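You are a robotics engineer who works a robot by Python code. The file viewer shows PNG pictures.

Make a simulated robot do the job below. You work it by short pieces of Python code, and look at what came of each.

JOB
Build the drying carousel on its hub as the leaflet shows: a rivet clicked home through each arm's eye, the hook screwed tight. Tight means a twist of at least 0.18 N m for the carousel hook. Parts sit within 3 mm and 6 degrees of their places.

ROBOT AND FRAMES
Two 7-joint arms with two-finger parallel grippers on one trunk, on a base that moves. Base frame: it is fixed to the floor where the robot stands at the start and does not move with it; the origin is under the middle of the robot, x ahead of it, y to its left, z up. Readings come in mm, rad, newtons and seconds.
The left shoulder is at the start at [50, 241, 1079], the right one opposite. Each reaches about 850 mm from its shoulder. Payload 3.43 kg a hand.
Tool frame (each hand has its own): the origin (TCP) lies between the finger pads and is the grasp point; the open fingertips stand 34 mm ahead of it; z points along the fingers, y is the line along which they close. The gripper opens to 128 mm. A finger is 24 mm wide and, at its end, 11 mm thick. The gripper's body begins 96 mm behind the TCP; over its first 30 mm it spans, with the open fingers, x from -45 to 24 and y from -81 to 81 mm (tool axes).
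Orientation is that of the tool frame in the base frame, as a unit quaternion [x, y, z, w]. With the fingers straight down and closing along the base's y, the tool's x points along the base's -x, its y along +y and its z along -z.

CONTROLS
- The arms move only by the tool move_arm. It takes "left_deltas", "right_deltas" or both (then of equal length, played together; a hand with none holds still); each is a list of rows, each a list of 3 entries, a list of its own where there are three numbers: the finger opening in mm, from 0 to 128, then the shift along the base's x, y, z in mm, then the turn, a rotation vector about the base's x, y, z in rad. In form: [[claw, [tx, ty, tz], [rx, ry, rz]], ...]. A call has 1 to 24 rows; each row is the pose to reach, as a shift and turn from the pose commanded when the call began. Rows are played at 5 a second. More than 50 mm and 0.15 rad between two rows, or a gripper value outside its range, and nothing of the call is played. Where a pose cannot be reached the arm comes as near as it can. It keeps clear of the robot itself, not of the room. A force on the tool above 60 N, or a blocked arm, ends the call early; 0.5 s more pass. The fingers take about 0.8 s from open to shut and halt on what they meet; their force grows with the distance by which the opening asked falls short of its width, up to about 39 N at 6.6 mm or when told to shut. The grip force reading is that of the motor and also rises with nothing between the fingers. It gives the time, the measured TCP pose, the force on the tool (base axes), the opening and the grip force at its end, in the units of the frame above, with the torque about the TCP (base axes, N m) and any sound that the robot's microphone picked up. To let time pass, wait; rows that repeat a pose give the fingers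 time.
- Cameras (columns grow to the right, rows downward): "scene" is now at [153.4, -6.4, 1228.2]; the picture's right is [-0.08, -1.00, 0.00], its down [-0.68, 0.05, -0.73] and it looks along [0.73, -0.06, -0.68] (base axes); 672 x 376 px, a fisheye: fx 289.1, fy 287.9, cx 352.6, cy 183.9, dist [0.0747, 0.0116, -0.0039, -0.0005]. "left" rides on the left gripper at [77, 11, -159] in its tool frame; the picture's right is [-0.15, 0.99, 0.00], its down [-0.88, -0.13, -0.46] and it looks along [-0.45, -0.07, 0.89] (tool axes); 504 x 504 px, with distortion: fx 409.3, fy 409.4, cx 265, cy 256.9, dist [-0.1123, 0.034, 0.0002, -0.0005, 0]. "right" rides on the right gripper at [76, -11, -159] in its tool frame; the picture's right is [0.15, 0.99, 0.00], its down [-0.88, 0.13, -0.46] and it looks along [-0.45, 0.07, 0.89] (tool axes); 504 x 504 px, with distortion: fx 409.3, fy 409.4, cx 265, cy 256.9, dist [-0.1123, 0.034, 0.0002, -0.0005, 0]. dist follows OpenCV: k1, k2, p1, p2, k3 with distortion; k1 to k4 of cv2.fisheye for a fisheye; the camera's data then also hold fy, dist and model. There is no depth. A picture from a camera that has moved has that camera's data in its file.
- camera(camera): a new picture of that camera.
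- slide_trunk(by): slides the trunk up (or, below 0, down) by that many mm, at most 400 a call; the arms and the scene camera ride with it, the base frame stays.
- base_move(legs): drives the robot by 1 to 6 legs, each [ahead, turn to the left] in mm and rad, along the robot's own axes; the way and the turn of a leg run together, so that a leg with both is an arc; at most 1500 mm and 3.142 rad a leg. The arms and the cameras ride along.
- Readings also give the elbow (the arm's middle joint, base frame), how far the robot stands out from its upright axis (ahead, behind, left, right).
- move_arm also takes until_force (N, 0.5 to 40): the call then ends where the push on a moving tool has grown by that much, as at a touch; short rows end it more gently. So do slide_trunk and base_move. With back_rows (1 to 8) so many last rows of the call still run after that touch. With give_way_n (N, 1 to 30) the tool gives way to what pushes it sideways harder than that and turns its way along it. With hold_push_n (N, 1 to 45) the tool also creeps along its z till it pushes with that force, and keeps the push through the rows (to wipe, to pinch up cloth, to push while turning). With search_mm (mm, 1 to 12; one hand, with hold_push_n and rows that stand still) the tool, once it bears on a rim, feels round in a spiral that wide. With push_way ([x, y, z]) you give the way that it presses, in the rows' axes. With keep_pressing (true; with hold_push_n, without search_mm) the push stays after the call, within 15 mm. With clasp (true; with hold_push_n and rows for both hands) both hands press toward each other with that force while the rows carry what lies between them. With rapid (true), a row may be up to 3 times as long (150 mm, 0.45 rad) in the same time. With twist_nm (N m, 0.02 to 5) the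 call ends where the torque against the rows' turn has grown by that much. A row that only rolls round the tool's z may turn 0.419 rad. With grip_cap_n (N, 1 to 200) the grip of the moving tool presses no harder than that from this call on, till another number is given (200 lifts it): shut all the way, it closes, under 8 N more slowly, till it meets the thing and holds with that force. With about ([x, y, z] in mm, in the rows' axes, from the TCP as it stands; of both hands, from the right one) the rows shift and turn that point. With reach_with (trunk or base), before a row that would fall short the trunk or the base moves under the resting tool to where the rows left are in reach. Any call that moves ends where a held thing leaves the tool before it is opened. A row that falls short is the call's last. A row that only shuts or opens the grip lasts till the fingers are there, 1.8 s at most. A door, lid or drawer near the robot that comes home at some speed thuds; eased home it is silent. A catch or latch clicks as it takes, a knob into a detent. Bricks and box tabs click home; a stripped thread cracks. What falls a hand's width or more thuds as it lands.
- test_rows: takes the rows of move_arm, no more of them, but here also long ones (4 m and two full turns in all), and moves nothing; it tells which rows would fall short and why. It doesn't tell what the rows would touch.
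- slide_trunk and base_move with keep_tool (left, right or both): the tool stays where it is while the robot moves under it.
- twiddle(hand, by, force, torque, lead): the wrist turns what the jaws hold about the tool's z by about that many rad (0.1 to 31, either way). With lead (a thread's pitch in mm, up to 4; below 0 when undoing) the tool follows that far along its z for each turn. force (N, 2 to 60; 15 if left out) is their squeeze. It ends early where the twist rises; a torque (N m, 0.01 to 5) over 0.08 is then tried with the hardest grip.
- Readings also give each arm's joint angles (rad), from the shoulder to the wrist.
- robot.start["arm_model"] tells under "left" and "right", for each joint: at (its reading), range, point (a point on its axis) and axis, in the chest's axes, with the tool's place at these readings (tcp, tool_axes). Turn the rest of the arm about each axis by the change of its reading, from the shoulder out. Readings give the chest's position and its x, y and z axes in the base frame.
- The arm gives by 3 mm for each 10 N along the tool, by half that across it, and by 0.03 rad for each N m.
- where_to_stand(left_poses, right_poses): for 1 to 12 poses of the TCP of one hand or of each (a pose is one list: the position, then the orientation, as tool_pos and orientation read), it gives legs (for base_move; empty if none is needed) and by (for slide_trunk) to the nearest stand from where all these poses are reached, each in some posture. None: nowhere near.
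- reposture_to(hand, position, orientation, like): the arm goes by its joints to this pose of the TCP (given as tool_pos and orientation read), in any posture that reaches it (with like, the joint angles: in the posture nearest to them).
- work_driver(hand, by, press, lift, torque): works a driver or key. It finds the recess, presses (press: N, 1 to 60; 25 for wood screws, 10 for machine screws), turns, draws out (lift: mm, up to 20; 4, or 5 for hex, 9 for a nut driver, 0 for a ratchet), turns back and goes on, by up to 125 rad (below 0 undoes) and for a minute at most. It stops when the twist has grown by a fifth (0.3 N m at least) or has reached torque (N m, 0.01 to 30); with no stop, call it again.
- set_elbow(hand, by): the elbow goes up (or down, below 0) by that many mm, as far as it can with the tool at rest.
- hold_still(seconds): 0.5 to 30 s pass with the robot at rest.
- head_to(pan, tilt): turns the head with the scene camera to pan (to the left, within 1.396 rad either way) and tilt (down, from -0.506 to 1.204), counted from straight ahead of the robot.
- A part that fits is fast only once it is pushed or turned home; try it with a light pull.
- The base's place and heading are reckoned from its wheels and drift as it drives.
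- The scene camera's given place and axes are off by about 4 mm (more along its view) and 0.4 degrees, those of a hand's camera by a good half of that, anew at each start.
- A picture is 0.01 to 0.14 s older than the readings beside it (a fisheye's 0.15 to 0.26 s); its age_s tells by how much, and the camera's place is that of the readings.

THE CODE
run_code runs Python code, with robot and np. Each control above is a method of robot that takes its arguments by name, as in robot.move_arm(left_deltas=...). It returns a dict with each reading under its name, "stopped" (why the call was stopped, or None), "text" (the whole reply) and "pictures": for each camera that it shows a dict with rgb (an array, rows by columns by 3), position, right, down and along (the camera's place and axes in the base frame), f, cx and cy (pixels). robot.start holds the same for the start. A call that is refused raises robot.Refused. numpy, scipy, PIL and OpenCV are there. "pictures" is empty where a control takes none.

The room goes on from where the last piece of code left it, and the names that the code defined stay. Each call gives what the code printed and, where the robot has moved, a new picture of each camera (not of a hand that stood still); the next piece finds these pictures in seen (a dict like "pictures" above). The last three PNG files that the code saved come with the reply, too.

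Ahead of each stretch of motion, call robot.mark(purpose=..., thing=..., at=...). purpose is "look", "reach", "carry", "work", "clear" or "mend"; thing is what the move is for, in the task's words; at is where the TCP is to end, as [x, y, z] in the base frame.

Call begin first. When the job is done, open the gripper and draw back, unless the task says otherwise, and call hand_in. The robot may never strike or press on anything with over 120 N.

Request:
begin()

```text
The code runs in /workdir/runs/start0.
time_s: 0.0
left_tool_pos: [429.8, 93.3, 1154.7]
left_orientation: [0.001, 1.0, 0.0, 0.0]
left_wrist_force: [0.0, -0.5, -0.8]
left_torque: [-0.01, 0.0, -0.01]
left_grip_width: 128.1
left_gripper_force: 0.1
left_joint angles: [2.189, 0.332, -1.457, 1.278, -1.059, 2.011, -2.044]
left_elbow: [291.2, 322.6, 1251.3]
right_tool_pos: [303.0, -216.8, 1132.6]
right_orientation: [0.0, 1.0, 0.0, 0.001]
right_wrist_force: [-0.4, -0.5, -0.2]
right_torque: [0.01, -0.02, 0.01]
right_grip_width: 127.9
right_gripper_force: 0.0
right_joint angles: [-0.127, 2.443, 0.81, 1.904, -0.564, 1.676, -2.311]
right_elbow: [95.4, -429.9, 1321.0]
trunk travel left (down, up): [-250.0, 151.0]
robot x, y, heading: [2.8, -2.7, -0.001]
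stands out: [476.0, 280.0, 389.0, 502.0]
chest position: [0.9, 0.0, 1078.1]
chest axes: [[1.0, 0.0, 0.0], [0.0, 1.0, 0.0], [0.0, 0.0, 1.0]]
head pan, tilt: [-0.077, 0.754]
at 0 s; pictures: scene, right, left
```

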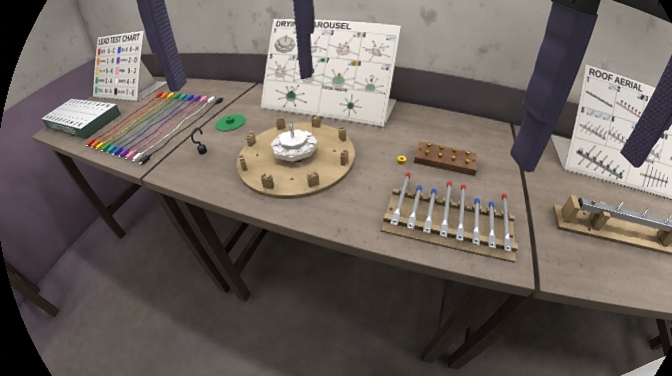

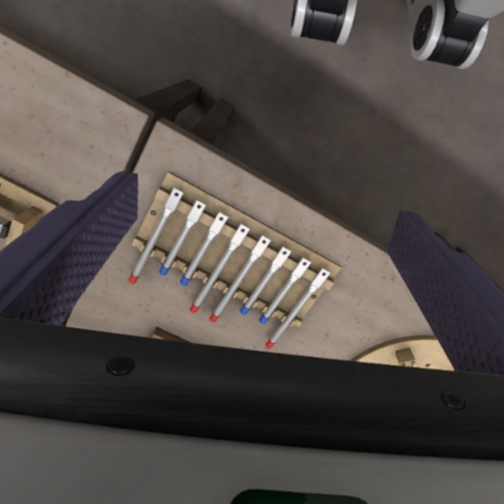

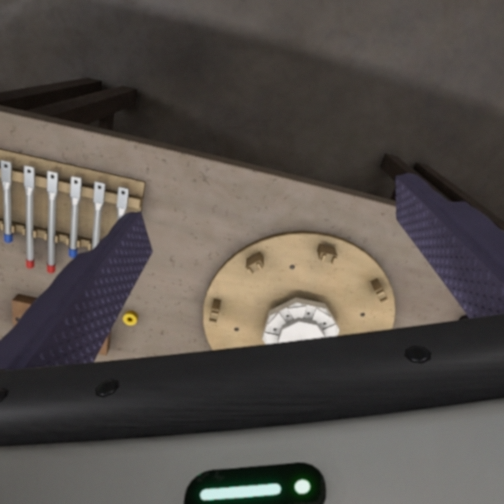

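```python
from PIL import Image
import cv2, json
S=robot.start
print(S.keys())
for k,p in S['pictures'].items():
    print(k,{a:(b if a!='rgb' else b.shape) for a,b in p.items()})
print(S['arm_model'])
def crop(rgb,box,sc,name):
    im=Image.fromarray(np.asarray(rgb).astype('uint8')).crop(box)
    im=im.resize((int(im.width*sc),int(im.height*sc)),Image.LANCZOS); im.save(name)
crop(S['pictures']['scene']['rgb'],(240,0,420,140),6,'a.png')
crop(S['pictures']['scene']['rgb'],(170,90,370,210),6,'b.png')
crop(S['pictures']['scene']['rgb'],(360,120,540,270),6,'c.png')
```

```text
dict_keys(['stopped', 'text', 'time_s', 'left_tool_pos', 'left_orientation', 'left_wrist_force', 'left_torque', 'left_grip_width', 'left_gripper_force', 'left_joint angles', 'left_elbow', 'right_tool_pos', 'right_orientation', 'right_wrist_force', 'right_torque', 'right_grip_width', 'right_gripper_force', 'right_joint angles', 'right_elbow', 'trunk travel left (down, up)', 'robot x, y, heading', 'stands out', 'chest position', 'chest axes', 'head pan, tilt', 'pictures', 'arm_model'])
scene {'position': array([ 153.4,   -6.4, 1228.2]), 'right': array([-0.0768, -0.9971,  0.    ]), 'down': array([-0.6819,  0.0525, -0.7295]), 'along': array([ 0.7274, -0.056 , -0.684 ]), 'f': 289.1, 'cx': 352.6, 'cy': 183.9, 'fy': 287.9, 'dist': array([ 0.0747,  0.0116, -0.0039, -0.0005]), 'model': 'fisheye', 'age_s': 0.224, 'rgb': (376, 672, 3)}
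right {'position': array([ 227.9, -228.7, 1293.5]), 'right': array([-0.1461,  0.9892, -0.    ]), 'down': array([0.88  , 0.1301, 0.4568]), 'along': array([ 0.4519,  0.0667, -0.8896]), 'f': 409.3, 'cx': 265.0, 'cy': 256.9, 'fy': 409.4, 'dist': array([-0.1123,  0.034 ,  0.0002, -0.0005,  0.    ]), 'model': 'radial', 'age_s': 0.033, 'rgb': (504, 504, 3)}
left {'position': array([ 354.1,  104.7, 1314. ]), 'right': array([0.1469, 0.9891, 0.0011]), 'down': array([ 0.8804, -0.1313,  0.4556]), 'along': array([ 0.4509, -0.066 , -0.8901]), 'f': 409.3, 'cx': 265.0, 'cy': 256.9, 'fy': 409.4, 'dist': array([-0.1123,  0.034 ,  0.0002, -0.0005,  0.    ]), 'model': 'radial', 'age_s': 0.028, 'rgb': (504, 504, 3)}
{'left': {'at': [2.18794, 0.33144, -1.457, 1.27741, -1.05976, 2.00992, -2.04396], 'range': [[-1.15192, 2.96706], [-0.40143, 2.56563], [-2.56563, 2.56563], [0.03491, 2.51327], [-2.86234, 2.86234], [-2.00713, 2.00713], [-3.00197, 3.00197]], 'point': [[50.0, 176.8, 0.0], [50.0, 241.2, 0.0], [121.7, 271.4, 50.9], [293.0, 323.3, 175.2], [346.2, 257.6, 225.0], [430.4, 93.4, 311.9], [430.5, 93.3, 256.9]], 'axis': [[0.0, -1.0, 0.0], [-0.5787, 0.0, 0.8156], [-0.7712, -0.3255, -0.5472], [0.6051, -0.1074, -0.7889], [-0.4125, 0.8052, -0.426], [0.8899, 0.4562, 0.0005], [-0.0009, 0.0005, 1.0]], 'slides': [False, False, False, False, False, False, False], 'tcp': [430.6, 93.2, 75.9], 'tool_axes': [[-1.0, -0.0006, -0.0009], [-0.0006, 1.0, -0.0005], [0.0009, -0.0005, -1.0]]}, 'right': {'at': [-0.12689, 2.44398, 0.80983, 1.90381, -0.56339, 1.67604, -2.31064], 'range': [[-1.15192, 2.96706], [-0.40143, 2.56563], [-2.56563, 2.56563], [0.03491, 2.51327], [-2.86234, 2.86234], [-2.00713, 2.00713], [-3.00197, 3.00197]], 'point': [[50.0, -176.7, 0.0], [50.0, -241.1, 0.0], [59.0, -300.9, 70.7], [94.9, -429.2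, 243.2], [166.0, -367.2, 270.1], [302.7, -217.3, 291.5], [302.7, -217.3, 236.5]], 'axis': [[0.0, -1.0, 0.0], [-0.992, 0.0, 0.1265], [0.097, -0.6424, 0.7602], [-0.6623, 0.5285, 0.5311], [0.6704, 0.7345, 0.1051], [-0.7386, 0.6741, -0.0001], [0.0001, 0.0, -1.0]], 'slides': [False, False, False, False, False, False, False], 'tcp': [302.7, -217.3, 55.5], 'tool_axes': [[-1.0, 0.0, -0.0001], [0.0, 1.0, 0.0], [0.0001, 0.0, -1.0]]}}
at 0 s; pictures: a.png, b.png, c.png
```

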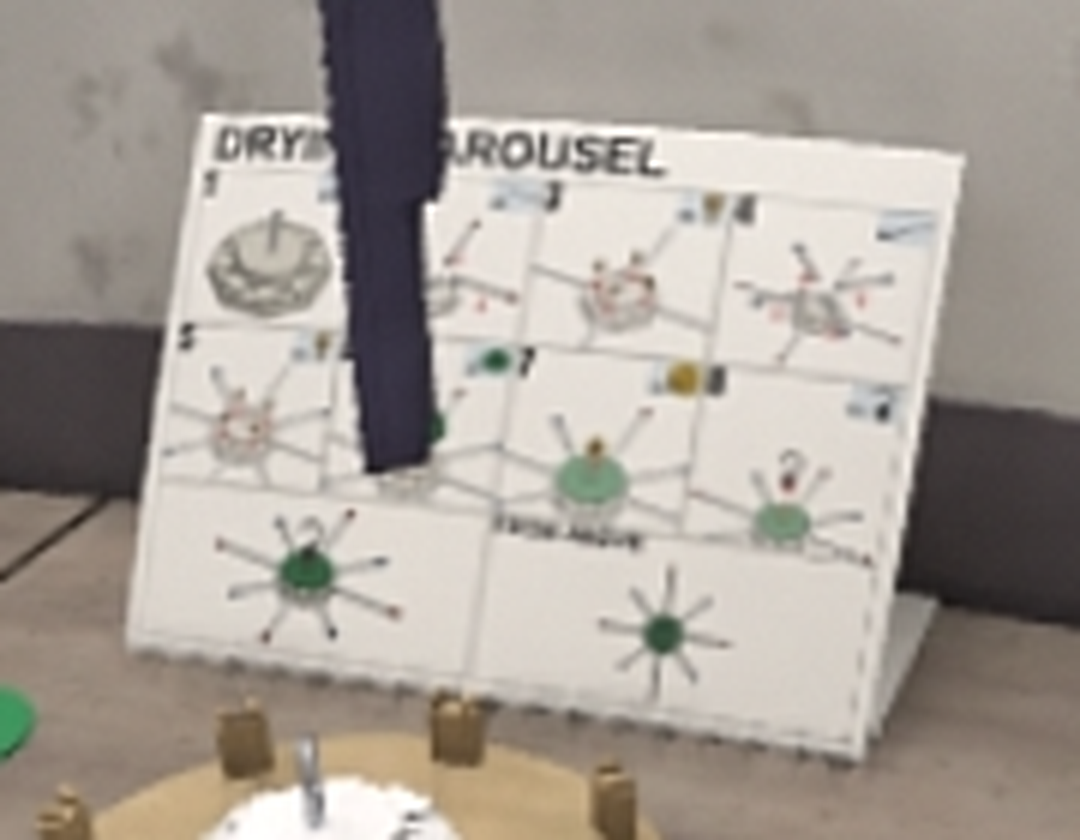

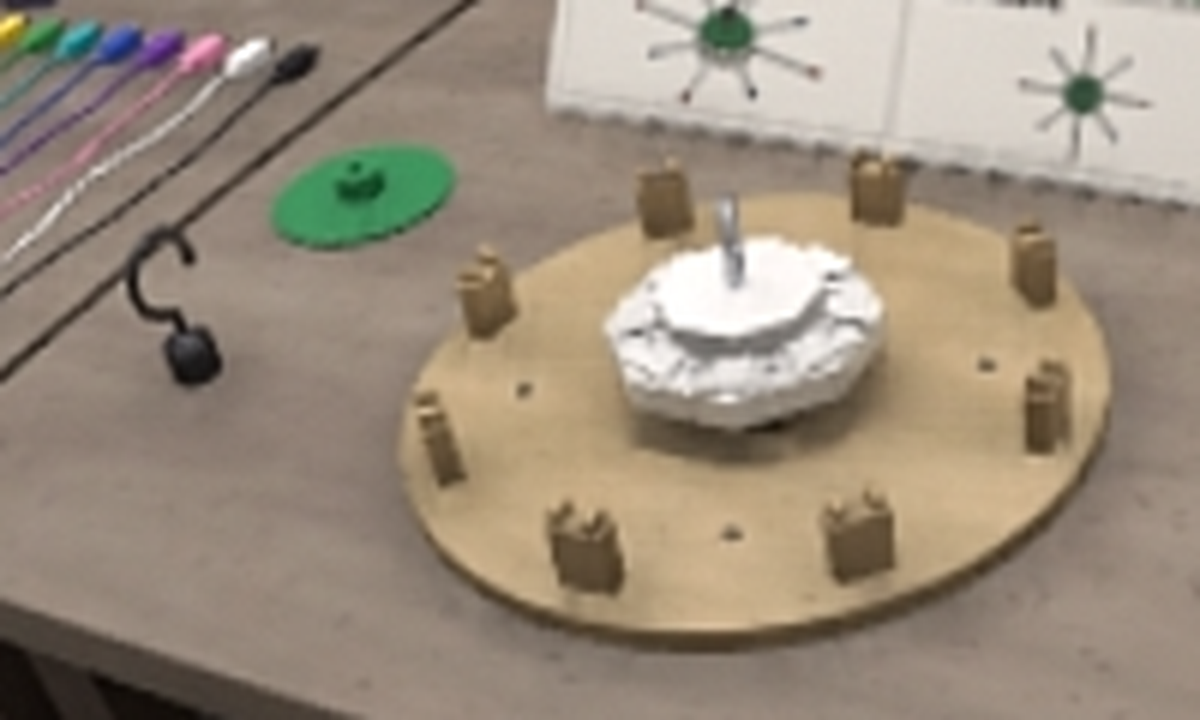

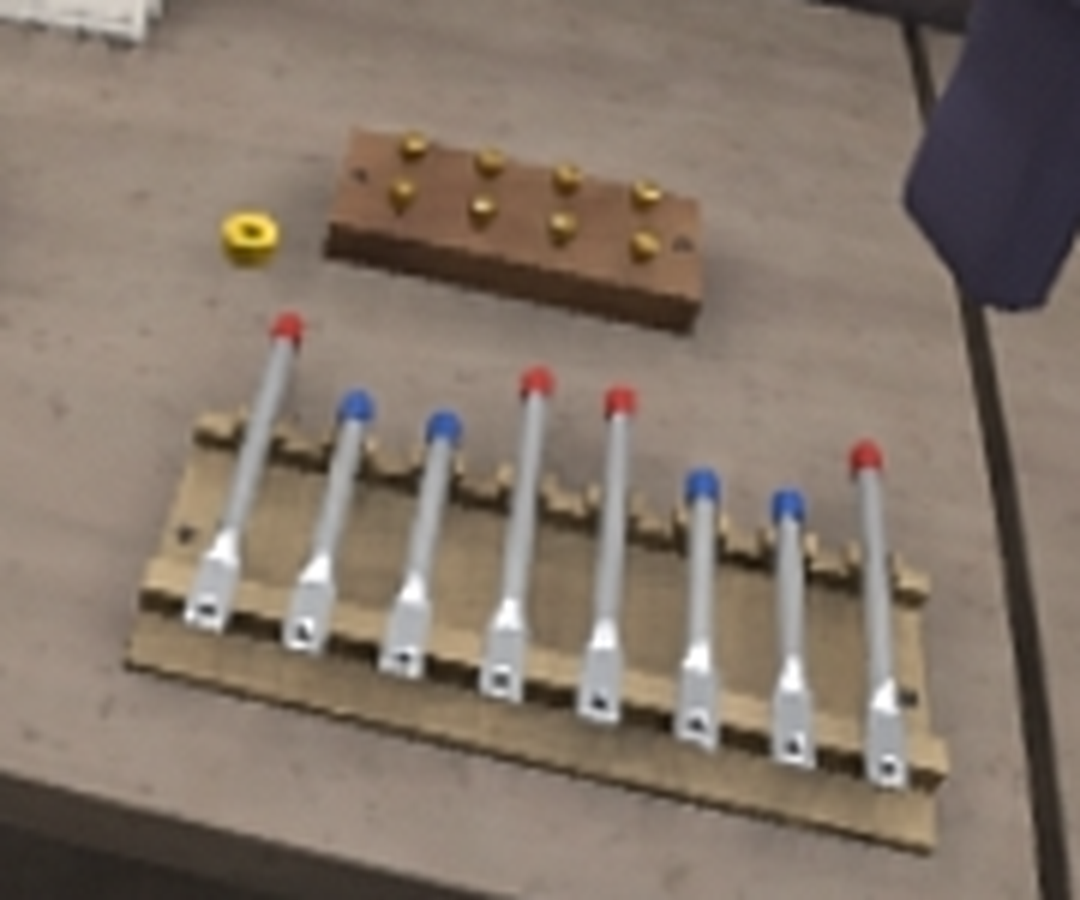

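```python
import numpy as np, cv2
from scipy.spatial.transform import Rotation as Rot
from scipy.optimize import least_squares
np.set_printoptions(precision=2,suppress=True,linewidth=150)
def Kmat(p): return np.array([[p['f'],0,p['cx']],[0,p['fy'],p['cy']],[0,0,1.]])
def Rcam(p):
    R=np.array([p['right'],p['down'],p['along']],float).T
    u,s,vt=np.linalg.svd(R); return u@vt
def ray(p,uv):
    pt=np.array(uv,float).reshape(-1,1,2)
    if p['model']=='fisheye':
        n=cv2.fisheye.undistortPoints(pt,Kmat(p),np.array(p['dist'],float).reshape(4,1))
    else:
        n=cv2.undistortPointsIter(pt,Kmat(p),np.array(p['dist'],float),None,None,(cv2.TERM_CRITERIA_COUNT|cv2.TERM_CRITERIA_EPS,50,1e-9))
    n=n.reshape(-1,2); d=np.c_[n,np.ones(len(n))]@Rcam(p).T
    d/=np.linalg.norm(d,axis=1)[:,None]
    return d[0] if np.ndim(uv)==1 else d
def proj(p,X):
    X=np.array(X,float); one=X.ndim==1
    Xc=(X.reshape(-1,3)-p['position'])@Rcam(p)
    if p['model']=='fisheye':
        uv,_=cv2.fisheye.projectPoints(Xc.reshape(-1,1,3),np.zeros(3),np.zeros(3),Kmat(p),np.array(p['dist'],float).reshape(4,1))
    else:
        uv,_=cv2.projectPoints(Xc.reshape(-1,1,3),np.zeros(3),np.zeros(3),Kmat(p),np.array(p['dist'],float))
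    uv=uv.reshape(-1,2); return uv[0] if one else uv
def onz(p,uv,z):
    d=ray(p,uv); o=np.array(p['position'])
    if d.ndim==1: return o+d*(z-o[2])/d[2]
    return o+d*((z-o[2])/d[:,2])[:,None]
def tri(obs):
    A=np.zeros((3,3));b=np.zeros(3)
    for p,uv in obs:
        d=ray(p,uv);M=np.eye(3)-np.outer(d,d);A+=M;b+=M@p['position']
    X=np.linalg.solve(A,b)
    return X,[np.round(proj(p,X)-uv,1) for p,uv in obs]
P0=S['pictures']
def grid(rgb,box,sc,name,step=10):
    im=Image.fromarray(np.asarray(rgb).astype('uint8')).crop(box)
    im=im.resize((int(im.width*sc),int(im.height*sc)),Image.BICUBIC)
    a=np.array(im)
    for x in range((box[0]//step+1)*step,box[2],step):
        X=int((x-box[0]+0.5)*sc); cv2.line(a,(X,0),(X,8),(255,0,0),1); cv2.putText(a,str(x),(X-12,20),0,0.38,(255,0,0),1)
    for y in range((box[1]//step+1)*step,box[3],step):
        Y=int((y-box[1]+0.5)*sc); cv2.line(a,(0,Y),(8,Y),(255,0,0),1); cv2.putText(a,str(y),(10,Y+4),0,0.38,(255,0,0),1)
    Image.fromarray(a).save(name)
def cpx(box,sc,X,Y): return np.array([box[0]+X/sc-0.5,box[1]+Y/sc-0.5])
print('washer',tri([(P0['scene'],cpx((360,120),6,251,231)),(P0['left'],(130,319))]))
print('tip1',tri([(P0['scene'],cpx((360,120),6,288,328)),(P0['right'],(270,344))]))
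print('tip8',tri([(P0['scene'],cpx((360,120),6,865,456)),(P0['right'],(132.5,279.5))]))
print('eye1',tri([(P0['scene'],cpx((360,120),6,207,609)),(P0['right'],(323,275)),(P0['left'],(123,192))]))
print('eye8',tri([(P0['scene'],cpx((360,120),6,888,766)),(P0['right'],(176,194))]))
grid(P0['left']['rgb'],(190,220,410,360),5,'a.png')
grid(P0['right']['rgb'],(120,160,350,360),5,'b.png')
grid(P0['left']['rgb'],(0,140,170,370),4.5,'c.png')
```

```text
washer (array([ 697.96, -165.  ,  792.11]), [array([-1.3,  0.9]), array([-2.2,  1.4])])
tip1 (array([ 616.36, -163.53,  812.66]), [array([0.2, 0.3]), array([0.2, 0.5])])
tip8 (array([ 539.16, -369.68,  805.21]), [array([0.2, 0.4]), array([0.2, 0.7])])
eye1 (array([ 492.55, -108.13,  803.57]), [array([-1.6,  1.3]), array([ 0.4, -0.1]), array([-2.7,  2.1])])
eye8 (array([ 405.44, -314.28,  807.44]), [array([0.5, 0.7]), array([0.4, 1.3])])
at 0 s; pictures: a.png, b.png, c.png
```

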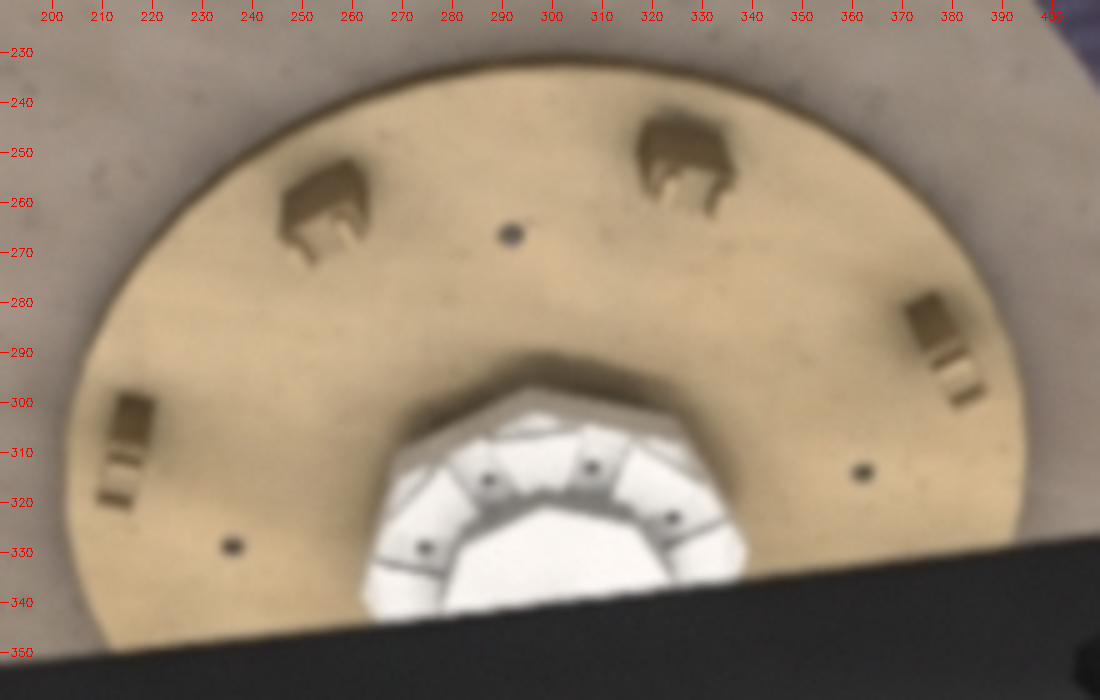

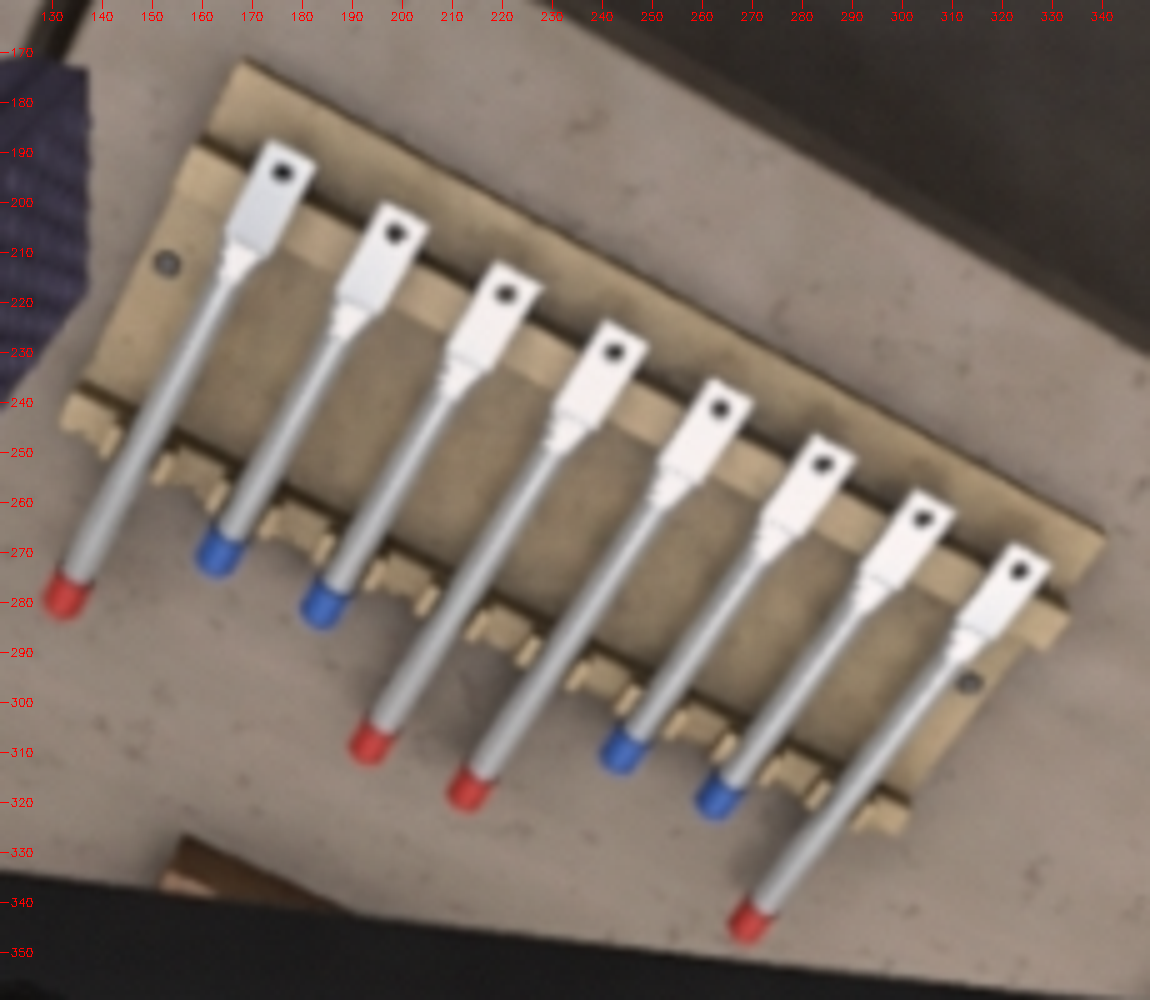

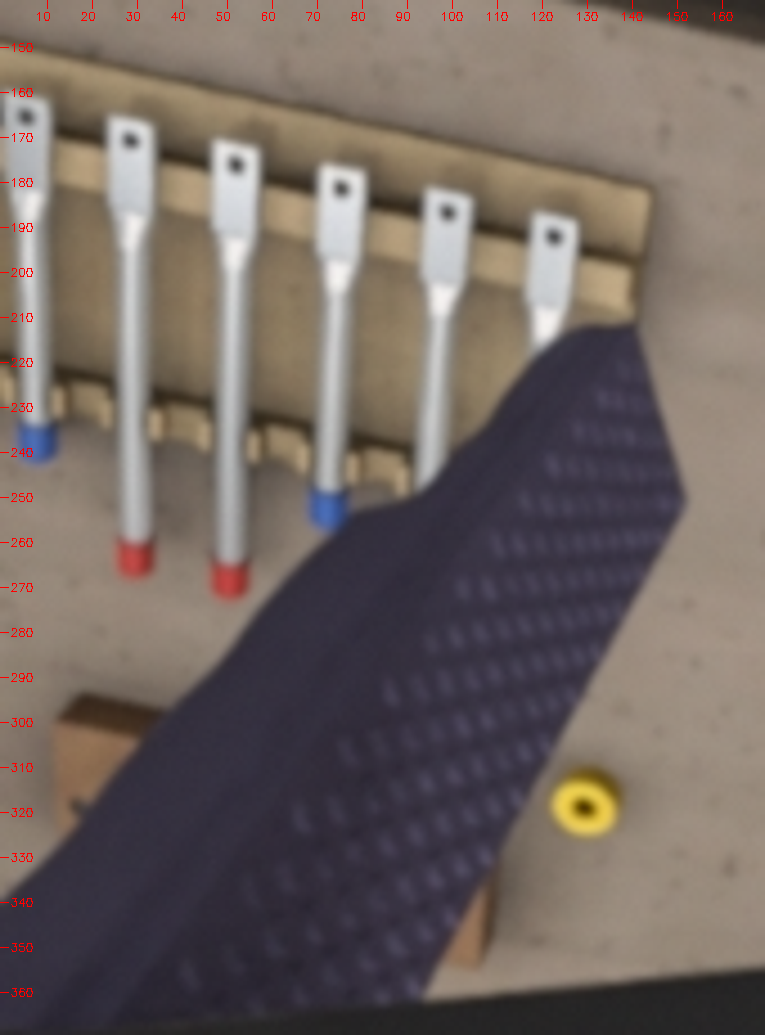

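```python
sc,L0,R0=P0['scene'],P0['left'],P0['right']
eR=[(1019,570),(923,518),(822,464),(720,409),(614,351),(505,293),(395,233),(282,172)]
eS=[(207,609),(304,633),(403,657),(502,680),(600,702),(698,724),(793,745),(888,766)]
eL=[(554,236),(448,212),(342,188),(236,164),(131,140),(26,117)]
tR=[(748,924),(717,800),(622,753),(468,792),(371,745),(323,607),(218,556),(65,598)]
tS=[(288,328),(357,407),(444,427),(537,381),(621,402),(703,484),(789,505),(865,456)]
for i in range(8):
    obs=[(sc,cpx((360,120),6,*eS[i])),(R0,cpx((120,160),5,*eR[i]))]
    a=tri(obs)[0]
    b=tri([(R0,cpx((120,160),5,*eR[i])),(L0,cpx((0,140),4.5,*eL[i]))]) if i<6 else None
    t=tri([(sc,cpx((360,120),6,*tS[i])),(R0,cpx((120,160),5,*tR[i]))])[0]
    print(i,a,b,t)
# jig screws
for s,l in [((732,533),(511,234)),((523,389),(863,472)),((986,364),(232,546))]:
    print(tri([(sc,cpx((170,90),6,*s)),(L0,cpx((190,220),5,*l))]))
for nm,uv,z in [('hub stud base',cpx((170,90),6,736,280),835),('cap',cpx((170,90),6,362,195),788),('hook',cpx((170,90),6,195,365),790),('leafL',cpx((240,0),6,130,650),785),('leafR',cpx((240,0),6,862,760),785),('edge1',(145,180),785),('edge2',(531,289),785),('blk',cpx((360,120),6,330,225),800),('blk',cpx((360,120),6,698,300),800)]:
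    print(nm,onz(sc,uv,z))
```

```text
0 [ 487.28 -110.09  811.95] (array([ 492.64, -107.03,  797.64]), [array([ 0.3, -0.6]), array([-0.1,  0.7])]) [ 619.08 -164.45  810.22]
1 [ 475.82 -138.82  810.99] (array([ 480.44, -136.64,  797.48]), [array([ 0.3, -0.6]), array([-0.2,  0.7])]) [ 575.54 -180.15  810.  ]
2 [ 464.41 -168.17  809.76] (array([ 468.41, -166.73,  796.63]), [array([ 0.4, -0.7]), array([-0.2,  0.9])]) [ 563.74 -209.31  809.32]
3 [ 452.5  -197.21  809.59] (array([ 456.05, -196.44,  796.71]), [array([ 0.4, -0.8]), array([-0.2,  0.9])]) [ 584.62 -251.72  808.79]
4 [ 440.78 -226.47  808.93] (array([ 443.78, -226.53,  795.82]), [array([ 0.5, -0.9]), array([-0.2,  1. ])]) [ 572.58 -280.97  807.9 ]
5 [ 429.13 -255.95  808.27] (array([ 431.66, -256.7 ,  795.33]), [array([ 0.5, -0.9]), array([-0.2,  1. ])]) [ 529.06 -297.    807.8 ]
6 [ 417.44 -285.05  807.62] None [ 517.68 -326.96  806.39]
7 [ 405.46 -314.41  807.28] None [ 538.68 -369.55  805.39]
(array([639.2 ,  98.11, 796.17]), [array([-1.7,  0.9]), array([-2.6,  1.6])])
(array([737.82, 196.19, 797.12]), [array([-1.6,  0.7]), array([-2.4,  1.5])])
(array([736.45,  -0.96, 796.81]), [array([-1.3,  0.8]), array([-2.1,  1.4])])
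hub stud base [755.68  96.99 835.  ]
cap [934.26 318.37 788.  ]
hook [787.13 362.14 790.  ]
leafL [1018.19  231.83  785.  ]
leafR [ 863.04 -149.96  785.  ]
edge1 [681.66 500.48 785.  ]
edge2 [ 325.88 -338.84  785.  ]
blk [ 693.39 -199.69  800.  ]
blk [ 636.76 -341.32  800.  ]
at 0 s; pictures: none, as the robot has not moved
```

```python
g=(np.asarray(sc['rgb'])/255.)**0.55*255
grid(g,(0,120,672,376),1.8,'a.png',step=50)
g=(np.asarray(R0['rgb'])/255.)**0.55*255
grid(g,(0,0,504,330),2,'b.png',step=50)
th=np.radians(-22.4); U=np.array([np.cos(th),np.sin(th),0]); V=np.array([-np.sin(th),np.cos(th),0])
def uv_(X): return np.array([X@U,X@V,X[2]])
for nm,p,uv,z in [('legL',sc,(222,319),0),('legL2',sc,(243,298),0),('legR',sc,(428,358),0),('legR2',sc,(452,366),0),('rl',R0,(192,85),0),('rl2',R0,(228,105),0),('wheel',R0,(322,42),50),('wheel',R0,(450,65),50),('wheel',R0,(490,20),100)]:
    X=onz(p,uv,z); print(nm,X,uv_(X))
def qdown(yaw):
    return (Rot.from_euler('z',yaw)*Rot.from_quat([0,1,0,0])).as_quat()
def W(u,v,z): return u*U+v*V+np.array([0,0,z])
rp=[list(W(550,-136,820))+list(qdown(th)),list(W(550,87,820))+list(qdown(th)),list(W(760,-60,830))+list(qdown(th)),list(W(647,372,850))+list(qdown(th)),list(W(717,372,850))+list(qdown(th)),list(W(647,442,850))+list(qdown(th+1.57))]
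lp=[list(W(743,650,800))+list(qdown(th)),list(W(590,635,800))+list(qdown(th)),list(W(647,372,850))+list(qdown(th))]
r=robot.where_to_stand(left_poses=lp,right_poses=rp); print(r['text'])
```

```text
legL [621.22 542.5    0.  ] [367.62 738.29   0.  ]
legL2 [727.12 457.04   0.  ] [498.09 699.64   0.  ]
legR [ 403.5  -332.06    0.  ] [ 499.6  -153.24    0.  ]
legR2 [ 354.18 -423.76    0.  ] [ 488.93 -256.82    0.  ]
rl [ 347.46 -430.75    0.  ] [ 485.39 -265.84    0.  ]
rl2 [ 390.39 -317.81    0.  ] [ 482.04 -145.06    0.  ]
wheel [176.94 -77.06  50.  ] [192.96  -3.81  50.  ]
wheel [172.48 297.71  50.  ] [ 46.01 340.98  50.  ]
wheel [ 46.07 349.62 100.  ] [-90.64 340.79 100.  ]
legs: [[0.0, 0.541], [437.3, 0.0], [0.0, -0.803]]
by: 100.0
at 0 s; pictures: scene, a.png, b.png
```

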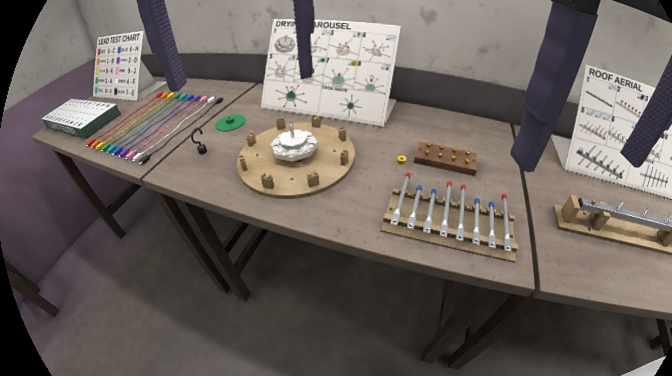

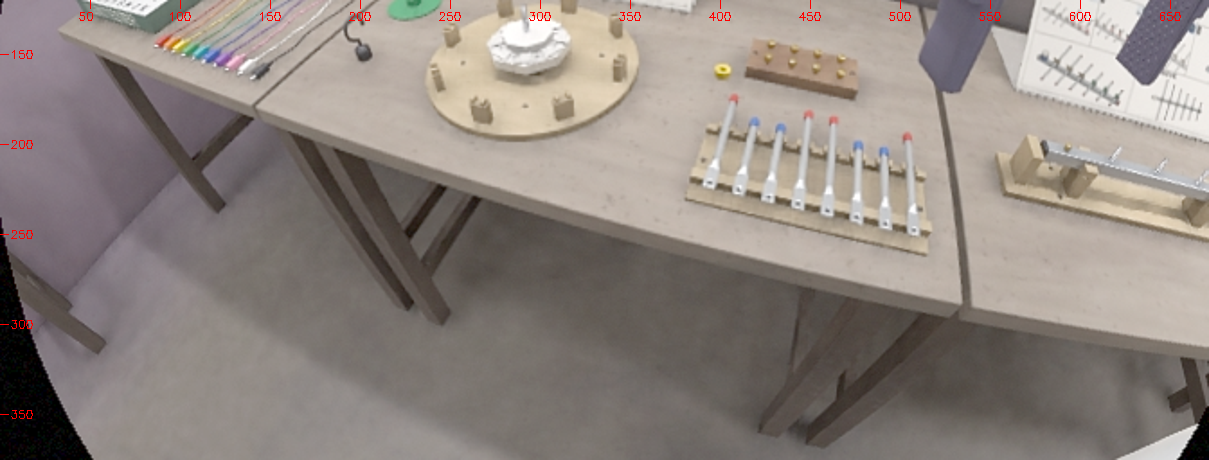

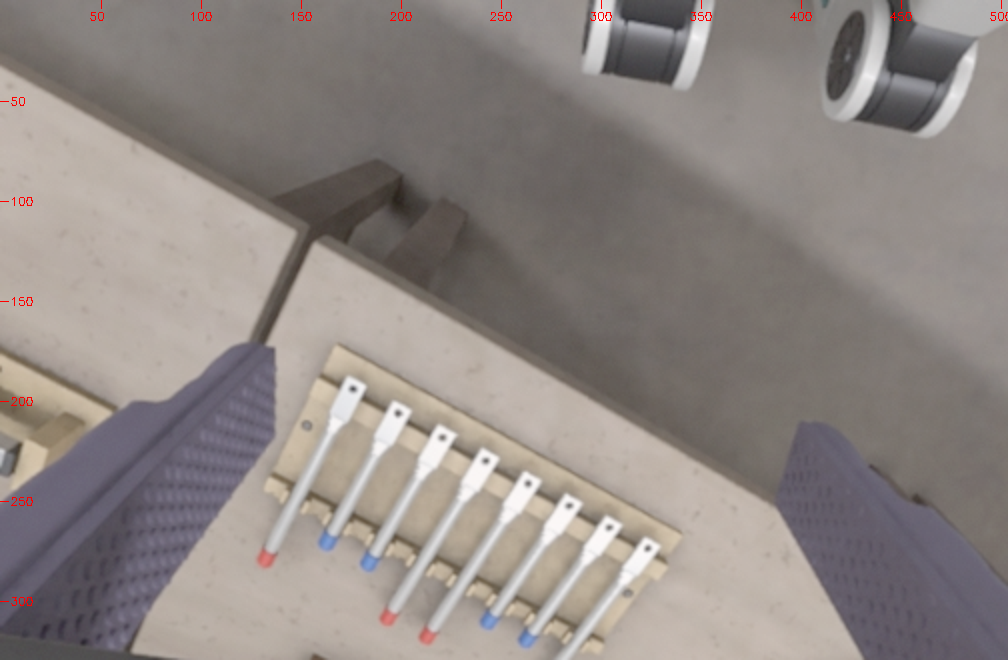

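```python
AM=S['arm_model']
def fk(hand,q,full=False):
    m=AM[hand]; R=np.eye(3); t=np.zeros(3); pts=[]; axs=[]
    for i in range(7):
        a=np.array(m['axis'][i]); a/=np.linalg.norm(a); p=np.array(m['point'][i])
        pts.append(R@p+t); axs.append(R@a)
        Ri=Rot.from_rotvec(a*(q[i]-m['at'][i])).as_matrix()
        t=R@(p-Ri@p)+t; R=R@Ri
    T=R@np.array(m['tcp'])+t; Rt=R@np.array(m['tool_axes']).T
    return (T,Rt,np.array(pts),np.array(axs)) if full else (T,Rt)
def ik(hand,T,Rt,q0,w=0.02):
    rg=np.array(AM[hand]['range'])
    q0=np.clip(q0,rg[:,0]+1e-3,rg[:,1]-1e-3)
    def f(q):
        a,b=fk(hand,q); return np.r_[(a-T)/100,Rot.from_matrix(b@Rt.T).as_rotvec(),w*(q-q0)*0.2]
    r=least_squares(f,q0,bounds=(rg[:,0],rg[:,1]),max_nfev=60)
    e=f(r.x); return r.x,np.linalg.norm(e[:3])*100,np.linalg.norm(e[3:6])
def Rdown(yaw): return (Rot.from_euler('z',yaw)*Rot.from_quat([0,1,0,0])).as_matrix()
def chk(u0,v0,h,hd=0):
    Rb=Rot.from_euler('z',hd).as_matrix()
    def loc(u,v,z): return Rb.T@np.array([u-u0,v-v0,z-1078-h])
    q=np.array(AM['right']['at'])
    for nm,u,v,z,y in [('arm8',545,-136,835,0),('arm1',545,87,835,0),('riv',765,-60,840,0)]+[('slot%d'%k,647+85*np.cos(np.radians(k)),372+85*np.sin(np.radians(k)),850,np.radians(k)) for k in (0,45,90,135,-45,-90,-135,180)]:
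        qq,e,er=ik('right',loc(u,v,z),Rb.T@Rdown(y),q)
        if nm=='arm1': q=qq
        print(nm,qq,round(e,1),round(er,3),fk('right',qq,True)[2][3]+[0,0,1078+h])
    q=np.array(AM['left']['at'])
    for nm,u,v,z,y in [('cap',743,650,825,0),('hook',590,635,830,0),('hub',647,372,880,0)]:
        qq,e,er=ik('left',loc(u,v,z),Rb.T@Rdown(y),q)
        print(nm,qq,round(e,1),round(er,3),fk('left',qq,True)[2][3]+[0,0,1078+h])
chk(225,315,0);print();chk(225,315,100)
```

```text
arm8 [-0.03  2.12 -0.38  2.09 -1.22  0.98 -2.83] 0.0 0.0 [  73.14 -509.84 1232.23]
arm1 [-0.68  2.4   0.51  2.36 -1.31  0.91 -1.96] 0.0 0.0 [ 211.04 -442.82 1250.97]
riv [-1.05  2.41  0.65  1.31 -1.02  1.17 -2.85] 0.0 0.0 [ 266.   -438.65 1182.23]
slot0 [-1.15  2.57  0.99  1.94 -1.46  0.42 -1.84] 72.8 0.722 [ 300.32 -395.96 1177.5 ]
slot45 [-1.15  2.57  1.    2.02 -1.54  0.32 -2.49] 106.7 0.819 [ 300.3  -395.84 1177.74]
slot90 [-1.15  2.57  1.03  2.15 -1.72  0.31 -3.  ] 112.0 0.839 [ 300.27 -395.65 1178.11]
slot135 [-1.15  2.57  0.94  2.31 -2.43  0.28 -3.  ] 80.2 0.898 [ 300.37 -396.4  1176.68]
slot-45 [-1.15  2.57  1.03  1.93 -1.39  0.65 -1.11] 36.5 0.53 [ 300.27 -395.64 1178.13]
slot-90 [-1.15  2.57  1.09  2.02 -1.38  0.84 -0.23] 20.5 0.367 [ 300.13 -395.14 1179.25]
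slot-135 [-1.15  2.57  1.12  2.17 -1.43  0.8   0.72] 23.5 0.403 [ 300.05 -394.92 1179.77]
slot180 [-1.15  2.57  1.08  2.25 -1.52  0.57  1.61] 46.8 0.6 [ 300.14 -395.18 1179.15]
cap [ 1.68  0.91 -1.79  1.48 -1.49  1.45 -2.59] 0.0 0.0 [ 254.03  474.69 1096.31]
hook [ 1.76  1.29 -1.83  2.15 -1.57  1.48 -2.28] 0.0 0.0 [ 154.68  533.27 1092.98]
hub [ 1.76  0.41 -1.68  1.77 -1.4   1.51 -1.79] 0.0 0.0 [ 337.62  345.24 1132.19]

arm8 [-0.4   1.94 -0.24  2.02 -1.5   0.84 -2.69] 0.0 0.0 [ 109.59 -531.85 1269.98]
arm1 [-1.1   2.37  0.59  2.28 -1.74  0.87 -1.74] 0.0 0.0 [ 263.07 -449.2  1266.55]
riv [-1.15  2.57  0.34  1.31 -0.77  0.8  -2.96] 2.2 0.039 [ 298.57 -404.34 1268.07]
slot0 [-1.15  2.57  0.78  1.99 -1.65  0.24 -1.72] 123.4 0.709 [ 300.33 -398.14 1274.  ]
slot45 [-1.15  2.57  0.82  2.05 -1.74  0.21 -2.37] 158.3 0.772 [ 300.37 -397.68 1274.64]
slot90 [-1.15  2.57  0.84  2.16 -1.9   0.21 -2.93] 163.7 0.787 [ 300.38 -397.52 1274.87]
slot135 [-1.15  2.57  0.76  2.28 -2.57  0.18 -3.  ] 135.2 0.813 [ 300.29 -398.47 1273.56]
slot-45 [-1.15  2.57  0.75  1.99 -1.59  0.32 -1.01] 78.4 0.596 [ 300.29 -398.53 1273.48]
slot-90 [-1.15  2.57  0.75  2.08 -1.61  0.42 -0.15] 51.4 0.493 [ 300.29 -398.53 1273.48]
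slot-135 [-1.15  2.57  0.76  2.21 -1.71  0.4   0.8 ] 57.1 0.518 [ 300.3  -398.4  1273.65]
slot180 [-1.15  2.57  0.66  2.29 -2.86  0.13 -3.  ] 86.9 0.983 [ 300.08 -399.7  1272.08]
cap [ 1.51  0.86 -1.86  1.41 -1.55  1.24 -2.6 ] 0.0 0.0 [ 265.05  464.56 1159.33]
hook [ 1.57  1.22 -1.97  2.08 -1.77  1.23 -2.25] 0.0 0.0 [ 172.9   526.38 1170.65]
hub [ 1.59  0.39 -1.79  1.76 -1.6   1.36 -1.77] 0.0 0.0 [ 344.23  340.76 1178.43]
at 0 s; pictures: none, as the robot has not moved
```

```python
def chk2(u0,v0,h,seed,hd=0):
    Rb=Rot.from_euler('z',hd).as_matrix()
    def loc(u,v,z): return Rb.T@np.array([u-u0,v-v0,z-1078-h])
    q=np.array(seed)
    for nm,u,v,z,y in [('arm1',545,87,835,0),('arm8',545,-136,835,0),('riv',765,-60,840,0)]+[('slot%d'%k,647+85*np.cos(np.radians(k)),372+85*np.sin(np.radians(k)),850,np.radians(k)) for k in (0,45,90,135,-45,-90,-135,-180)]:
        q0=q.copy(); 
        if nm.startswith('slot'): q0[6]=np.clip(q0[6]+0.7-y,-3,3)
        qq,e,er=ik('right',loc(u,v,z),Rb.T@Rdown(y),q0)
        if nm=='arm1': q=qq
        print(nm,qq,round(e,1),round(er,3),fk('right',qq,True)[2][3]+[0,0,1078+h])
rng=np.random.default_rng(0); rg=np.array(AM['right']['range'])
sols=[]
for i in range(40):
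    q,e,er=ik('right',np.array([422,57,850-1078-50]),Rdown(0),rng.uniform(rg[:,0],rg[:,1]))
    if e<1 and er<0.01: print(q,fk('right',q,True)[2][3])
```

```text
[ 2.13 -0.25 -2.4   1.48  2.45 -0.85  1.13] [ 309.5  -150.16  144.69]
[ 1.08 -0.04 -1.12  1.47 -2.15  1.94 -1.85] [ 326.46 -211.24 -138.65]
[ 1.45  0.05 -1.56  1.47 -1.69  1.56 -1.72] [ 358.58 -236.88  -36.2 ]
[ 1.68  0.02 -1.84  1.47 -1.43  1.32 -1.72] [ 359.08 -228.31   29.18]
[ 1.9  -0.07 -2.1   1.47 -1.14  1.09 -1.79] [ 345.02 -202.25   89.45]
[ 1.   -0.08 -1.02  1.48  0.88 -2.01  1.23] [ 314.73 -199.21 -157.2 ]
[ 1.13 -0.02 -1.17  1.48  1.06 -1.89  1.32] [ 332.84 -217.48 -126.44]
[ 1.   -0.08 -1.02  1.48  0.88 -2.01  1.23] [ 314.72 -199.21 -157.22]
[ 2.06 -0.19 -2.3   1.48  2.29 -0.92  1.22] [ 322.8  -168.82  130.02]
[ 1.6   0.04 -1.74  1.47 -1.53  1.41 -1.71] [ 360.59 -233.54    5.2 ]
[ 1.   -0.08 -1.02  1.47 -2.27  2.01 -1.91] [ 314.78 -199.25 -157.11]
[ 1.   -0.08 -1.02  1.48  0.88 -2.01  1.23] [ 314.72 -199.24 -157.23]
[ 1.   -0.08 -1.02  1.48  0.88 -2.01  1.23] [ 314.72 -199.21 -157.21]
[ 1.24  0.02 -1.32  1.48  1.21 -1.77  1.37] [ 345.51 -228.93  -95.25]
[ 1.37  0.05 -1.46  1.48  1.36 -1.65  1.41] [ 354.6  -235.43  -61.11]
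[ 1.62  0.03 -1.77  1.48  1.64 -1.38  1.43] [ 360.34 -232.21   12.67]
[ 1.73  0.01 -1.89  1.48  1.77 -1.27  1.41] [ 357.33 -224.25   42.54]
[ 1.73  0.01 -1.89  1.47 -1.38  1.28 -1.73] [ 357.47 -224.52   41.69]
at 0 s; pictures: none, as the robot has not moved
```

```python
seed=[1.7,0.8,-1.8,2.0,-1.5,1.4,-2.2]
chk2(225,315,0,seed);print();chk2(225,340,60,seed)
```

```text
arm1 [ 1.76  1.08 -1.81  2.36 -1.56  1.46 -1.88] 0.0 0.0 [ 210.31 -505.96 1104.39]
arm8 [ 1.76  1.68 -1.77  2.09 -1.59  1.57 -2.73] 0.0 0.0 [  36.61 -551.46 1071.27]
riv [ 1.69  0.9  -1.77  1.31 -1.47  1.49 -2.74] 0.0 0.0 [ 256.46 -472.35 1099.12]
slot0 [ 1.65 -0.06 -1.67  1.07 -1.45  1.52 -2.03] 0.0 0.0 [ 357.65 -203.6  1100.16]
slot45 [ 1.64 -0.23 -1.67  0.95 -1.45  1.52 -2.76] 0.0 0.0 [ 346.73 -151.12 1098.04]
slot90 [ 1.7  -0.18 -1.69  1.37 -1.57  1.41 -3.  ] 5.6 0.223 [ 349.62 -166.94 1113.72]
slot135 [ 2.59 -0.4  -2.39  2.01 -1.69  0.07 -3.  ] 9.2 0.48 [ 207.96 -107.23 1309.68]
slot-45 [ 1.67  0.18 -1.68  1.39 -1.46  1.5  -1.15] 0.0 0.0 [ 357.44 -275.98 1106.49]
slot-90 [ 1.7   0.32 -1.69  1.72 -1.47  1.47 -0.18] 0.0 0.0 [ 348.9  -318.44 1112.96]
slot-135 [ 1.71  0.26 -1.68  1.88 -1.47  1.46  0.82] 0.0 0.0 [ 352.17 -302.04 1117.1 ]
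slot-180 [ 1.7   0.07 -1.66  1.79 -1.46  1.46  1.71] 0.0 0.0 [ 358.34 -241.39 1116.4 ]

arm1 [ 1.63  1.15 -1.91  2.33 -1.75  1.35 -1.95] 0.0 0.0 [ 193.27 -516.82 1139.9 ]
arm8 [ 1.64  1.68 -1.86  2.   -1.67  1.38 -2.82] 0.0 0.0 [  35.23 -551.39 1131.18]
riv [ 1.57  0.92 -1.78  1.25 -1.5   1.37 -2.82] 0.0 0.0 [ 254.59 -474.92 1133.78]
slot0 [ 1.54  0.02 -1.7   1.14 -1.54  1.44 -2.02] 0.0 0.0 [ 360.18 -227.36 1125.91]
slot45 [ 1.53 -0.14 -1.7   1.05 -1.55  1.45 -2.73] 0.0 0.0 [ 353.72 -177.28 1122.94]
slot90 [ 1.68 -0.14 -1.86  1.44 -1.57  1.25 -3.  ] 4.6 0.197 [ 353.24 -179.05 1165.31]
slot135 [ 2.39 -0.4  -2.45  1.98 -1.77  0.15 -3.  ] 7.3 0.387 [ 252.12 -108.16 1332.99]
slot-45 [ 1.57  0.24 -1.73  1.44 -1.56  1.41 -1.16] 0.0 0.0 [ 355.65 -296.79 1133.32]
slot-90 [ 1.59  0.38 -1.76  1.76 -1.59  1.39 -0.2 ] 0.0 0.0 [ 345.02 -338.61 1140.09]
slot-135 [ 1.59  0.33 -1.76  1.93 -1.62  1.39  0.81] 0.0 0.0 [ 349.57 -323.53 1140.71]
slot-180 [ 1.57  0.14 -1.74  1.85 -1.61  1.41  1.72] 0.0 0.0 [ 359.9  -263.64 1135.88]
at 0 s; pictures: none, as the robot has not moved
```

```python
def chk3(u0,v0,h,hd,seed=[1.7,0.8,-1.8,2.0,-1.5,1.4,-2.2]):
    Rb=Rot.from_euler('z',hd).as_matrix()
    def loc(u,v,z): return Rb.T@np.array([u-u0,v-v0,z-1078-h])
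    q=np.array(seed); out=[]
    for nm,u,v,z,y in [('arm1',545,87,835,0),('arm8',545,-136,835,0),('riv',765,-60,840,0)]+[('slot%d'%k,647+85*np.cos(np.radians(k)),372+85*np.sin(np.radians(k)),850,np.radians(k)) for k in (90,45,0,-90,-180,-225,-270)]:
        q0=q.copy(); 
        if nm.startswith('slot'): q0[6]=np.clip(q0[6]-y,-3,3)
        qq,e,er=ik('right',loc(u,v,z),Rb.T@Rdown(y),q0)
        if nm=='arm1': q=qq
        print(nm,qq,round(e,1),round(er,3))
    q=np.array(AM['left']['at'])
    for nm,u,v,z,y in [('cap',743,650,825,0),('hook',590,635,830,0),('hub',647,372,880,0)]:
        qq,e,er=ik('left',loc(u,v,z),Rb.T@Rdown(y),q)
        print(nm,qq,round(e,1),round(er,3))
chk3(230,335,0,np.radians(12));print();chk3(230,360,0,np.radians(15))
```

```text
arm1 [ 1.68  1.53 -1.71  2.51 -1.56  1.56 -1.95] 1.4 0.034
arm8 [ 1.65  2.11 -1.64  2.14 -1.61  1.59 -2.89] 0.0 0.0
riv [ 1.67  1.33 -1.7   1.53 -1.54  1.54 -2.73] 0.0 0.0
slot90 [ 1.62  0.13 -1.61  1.57 -1.57  1.54 -3.  ] 2.1 0.08
slot45 [ 1.63  0.18 -1.63  1.37 -1.5   1.53 -2.52] 0.0 0.0
slot0 [ 1.64  0.35 -1.64  1.46 -1.5   1.53 -1.82] 0.0 0.0
slot-90 [ 1.66  0.67 -1.65  2.   -1.51  1.52 -0.04] 0.0 0.0
slot-180 [ 1.66  0.36 -1.63  2.05 -1.51  1.51  1.89] 0.0 0.0
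slot-225 [ 1.67  0.19 -1.64  1.79 -1.49  1.5   2.59] 0.0 0.0
slot-270 [ 2.08 -0.03 -2.17  1.51 -0.95  1.08  3.  ] 0.0 0.0
cap [ 1.64  0.53 -1.75  1.24 -1.46  1.45 -2.64] 0.0 0.0
hook [ 1.7   0.9  -1.77  1.99 -1.53  1.45 -2.27] 0.0 0.0
hub [ 1.76  0.07 -1.67  1.52 -1.38  1.5  -1.92] 0.0 0.0

arm1 [ 1.57  1.73 -1.61  2.51 -1.55  1.57 -2.1 ] 2.4 0.056
arm8 [ 1.53  2.21 -1.58  2.08 -1.57  1.52 -3.  ] 0.2 0.006
riv [ 1.59  1.45 -1.59  1.52 -1.57  1.56 -2.81] 0.0 0.0
slot90 [ 1.6   0.27 -1.58  1.69 -1.57  1.57 -3.  ] 1.2 0.044
slot45 [ 1.6   0.34 -1.58  1.53 -1.54  1.57 -2.48] 0.0 0.0
slot0 [ 1.6   0.51 -1.58  1.59 -1.55  1.57 -1.79] 0.0 0.0
slot-90 [ 1.6   0.84 -1.58  2.09 -1.54  1.57 -0.05] 0.0 0.0
slot-180 [ 1.61  0.51 -1.58  2.17 -1.54  1.56  1.92] 0.0 0.0
slot-225 [ 1.62  0.33 -1.59  1.92 -1.53  1.55  2.64] 0.0 0.0
slot-270 [ 2.17  0.06 -2.27  1.66 -0.9   0.98  3.  ] 0.0 0.0
cap [ 1.64  0.39 -1.75  1.18 -1.46  1.45 -2.63] 0.0 0.0
hook [ 1.69  0.76 -1.75  1.95 -1.53  1.45 -2.22] 0.0 0.0
hub [ 1.77 -0.07 -1.67  1.4  -1.36  1.49 -1.95] 0.0 0.0
at 0 s; pictures: none, as the robot has not moved
```

```python
tgt=W(225,335,0); d=tgt[:2]-np.array([2.8,-2.7]); a1=np.arctan2(d[1],d[0]); hd=th+np.radians(8)
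endT=Rot.from_euler('z',hd).apply([300,-214,1132.6])+tgt
robot.mark(purpose="reach",thing="carousel parts on the table",at=[float(x) for x in endT])
r=robot.base_move(legs=[[0,float(a1)],[float(np.linalg.norm(d)),0],[0,float(hd-a1)]])
print(r['text']); last=r
```

```text
time_s: 6.5
left_tool_pos: [788.1, 204.9, 1153.8]
left_orientation: [0.137, 0.991, 0.0, 0.001]
left_wrist_force: [-0.8, -0.1, 0.7]
left_torque: [-0.01, 0.03, 0.02]
left_grip_width: 128.1
left_gripper_force: 0.0
left_joint angles: [2.187, 0.33, -1.456, 1.278, -1.061, 2.011, -2.044]
left_elbow: [720.6, 463.0, 1252.7]
right_tool_pos: [580.5, -58.0, 1134.9]
right_orientation: [0.137, 0.991, 0.0, 0.0]
right_wrist_force: [0.3, 0.5, -0.4]
right_torque: [0.01, -0.03, -0.01]
right_grip_width: 127.9
right_gripper_force: 0.0
right_joint angles: [-0.127, 2.443, 0.81, 1.904, -0.564, 1.676, -2.311]
right_elbow: [321.1, -205.8, 1323.9]
trunk travel left (down, up): [-250.0, 151.0]
robot x, y, heading: [351.6, 233.6, -0.275]
stands out: [476.0, 280.0, 389.0, 502.0]
chest position: [349.1, 233.2, 1078.7]
chest axes: [[0.9622, -0.2722, -0.0001], [0.2722, 0.9622, -0.0001], [0.0001, 0.0001, 1.0]]
head pan, tilt: [-0.077, 0.754]
at 7 s; pictures: scene, right, left
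```

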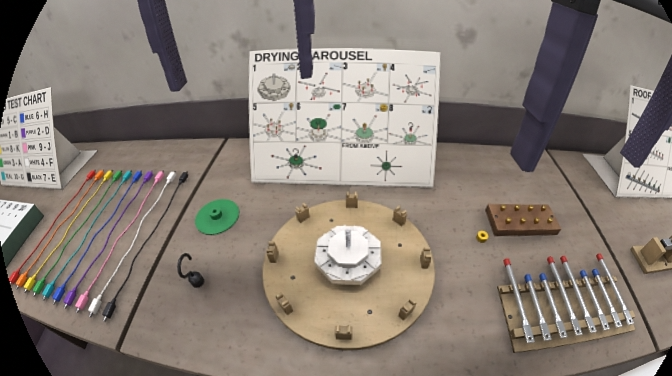

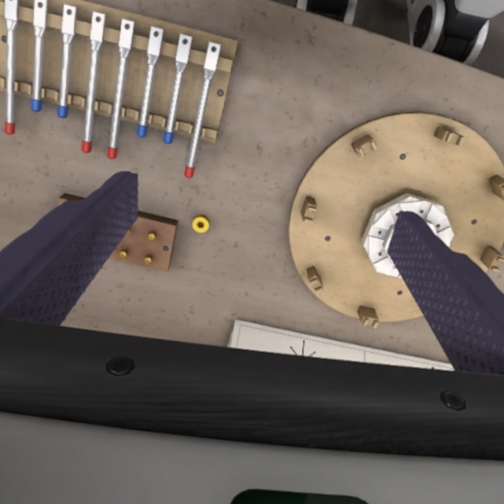

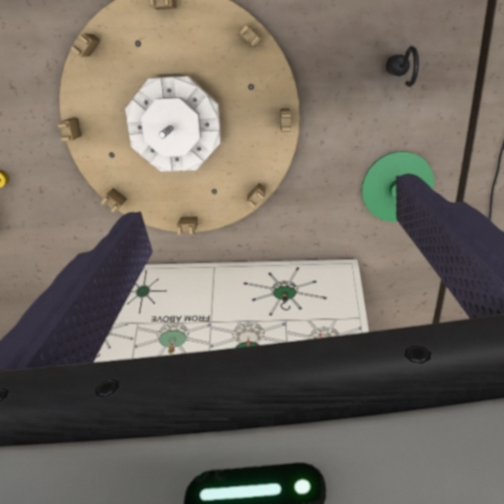

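```python
P1=dict(seen)
crop(P1['scene']['rgb'],(245,45,445,190),6,'a.png')
grid(P1['left']['rgb'],(50,0,310,245),4.4,'b.png',20)
im=Image.fromarray(P1['left']['rgb']).crop((90,250,380,370)).rotate(180).resize((1160,480),Image.LANCZOS); im.save('c.png')
```

```text
at 7 s; pictures: a.png, b.png, c.png
```

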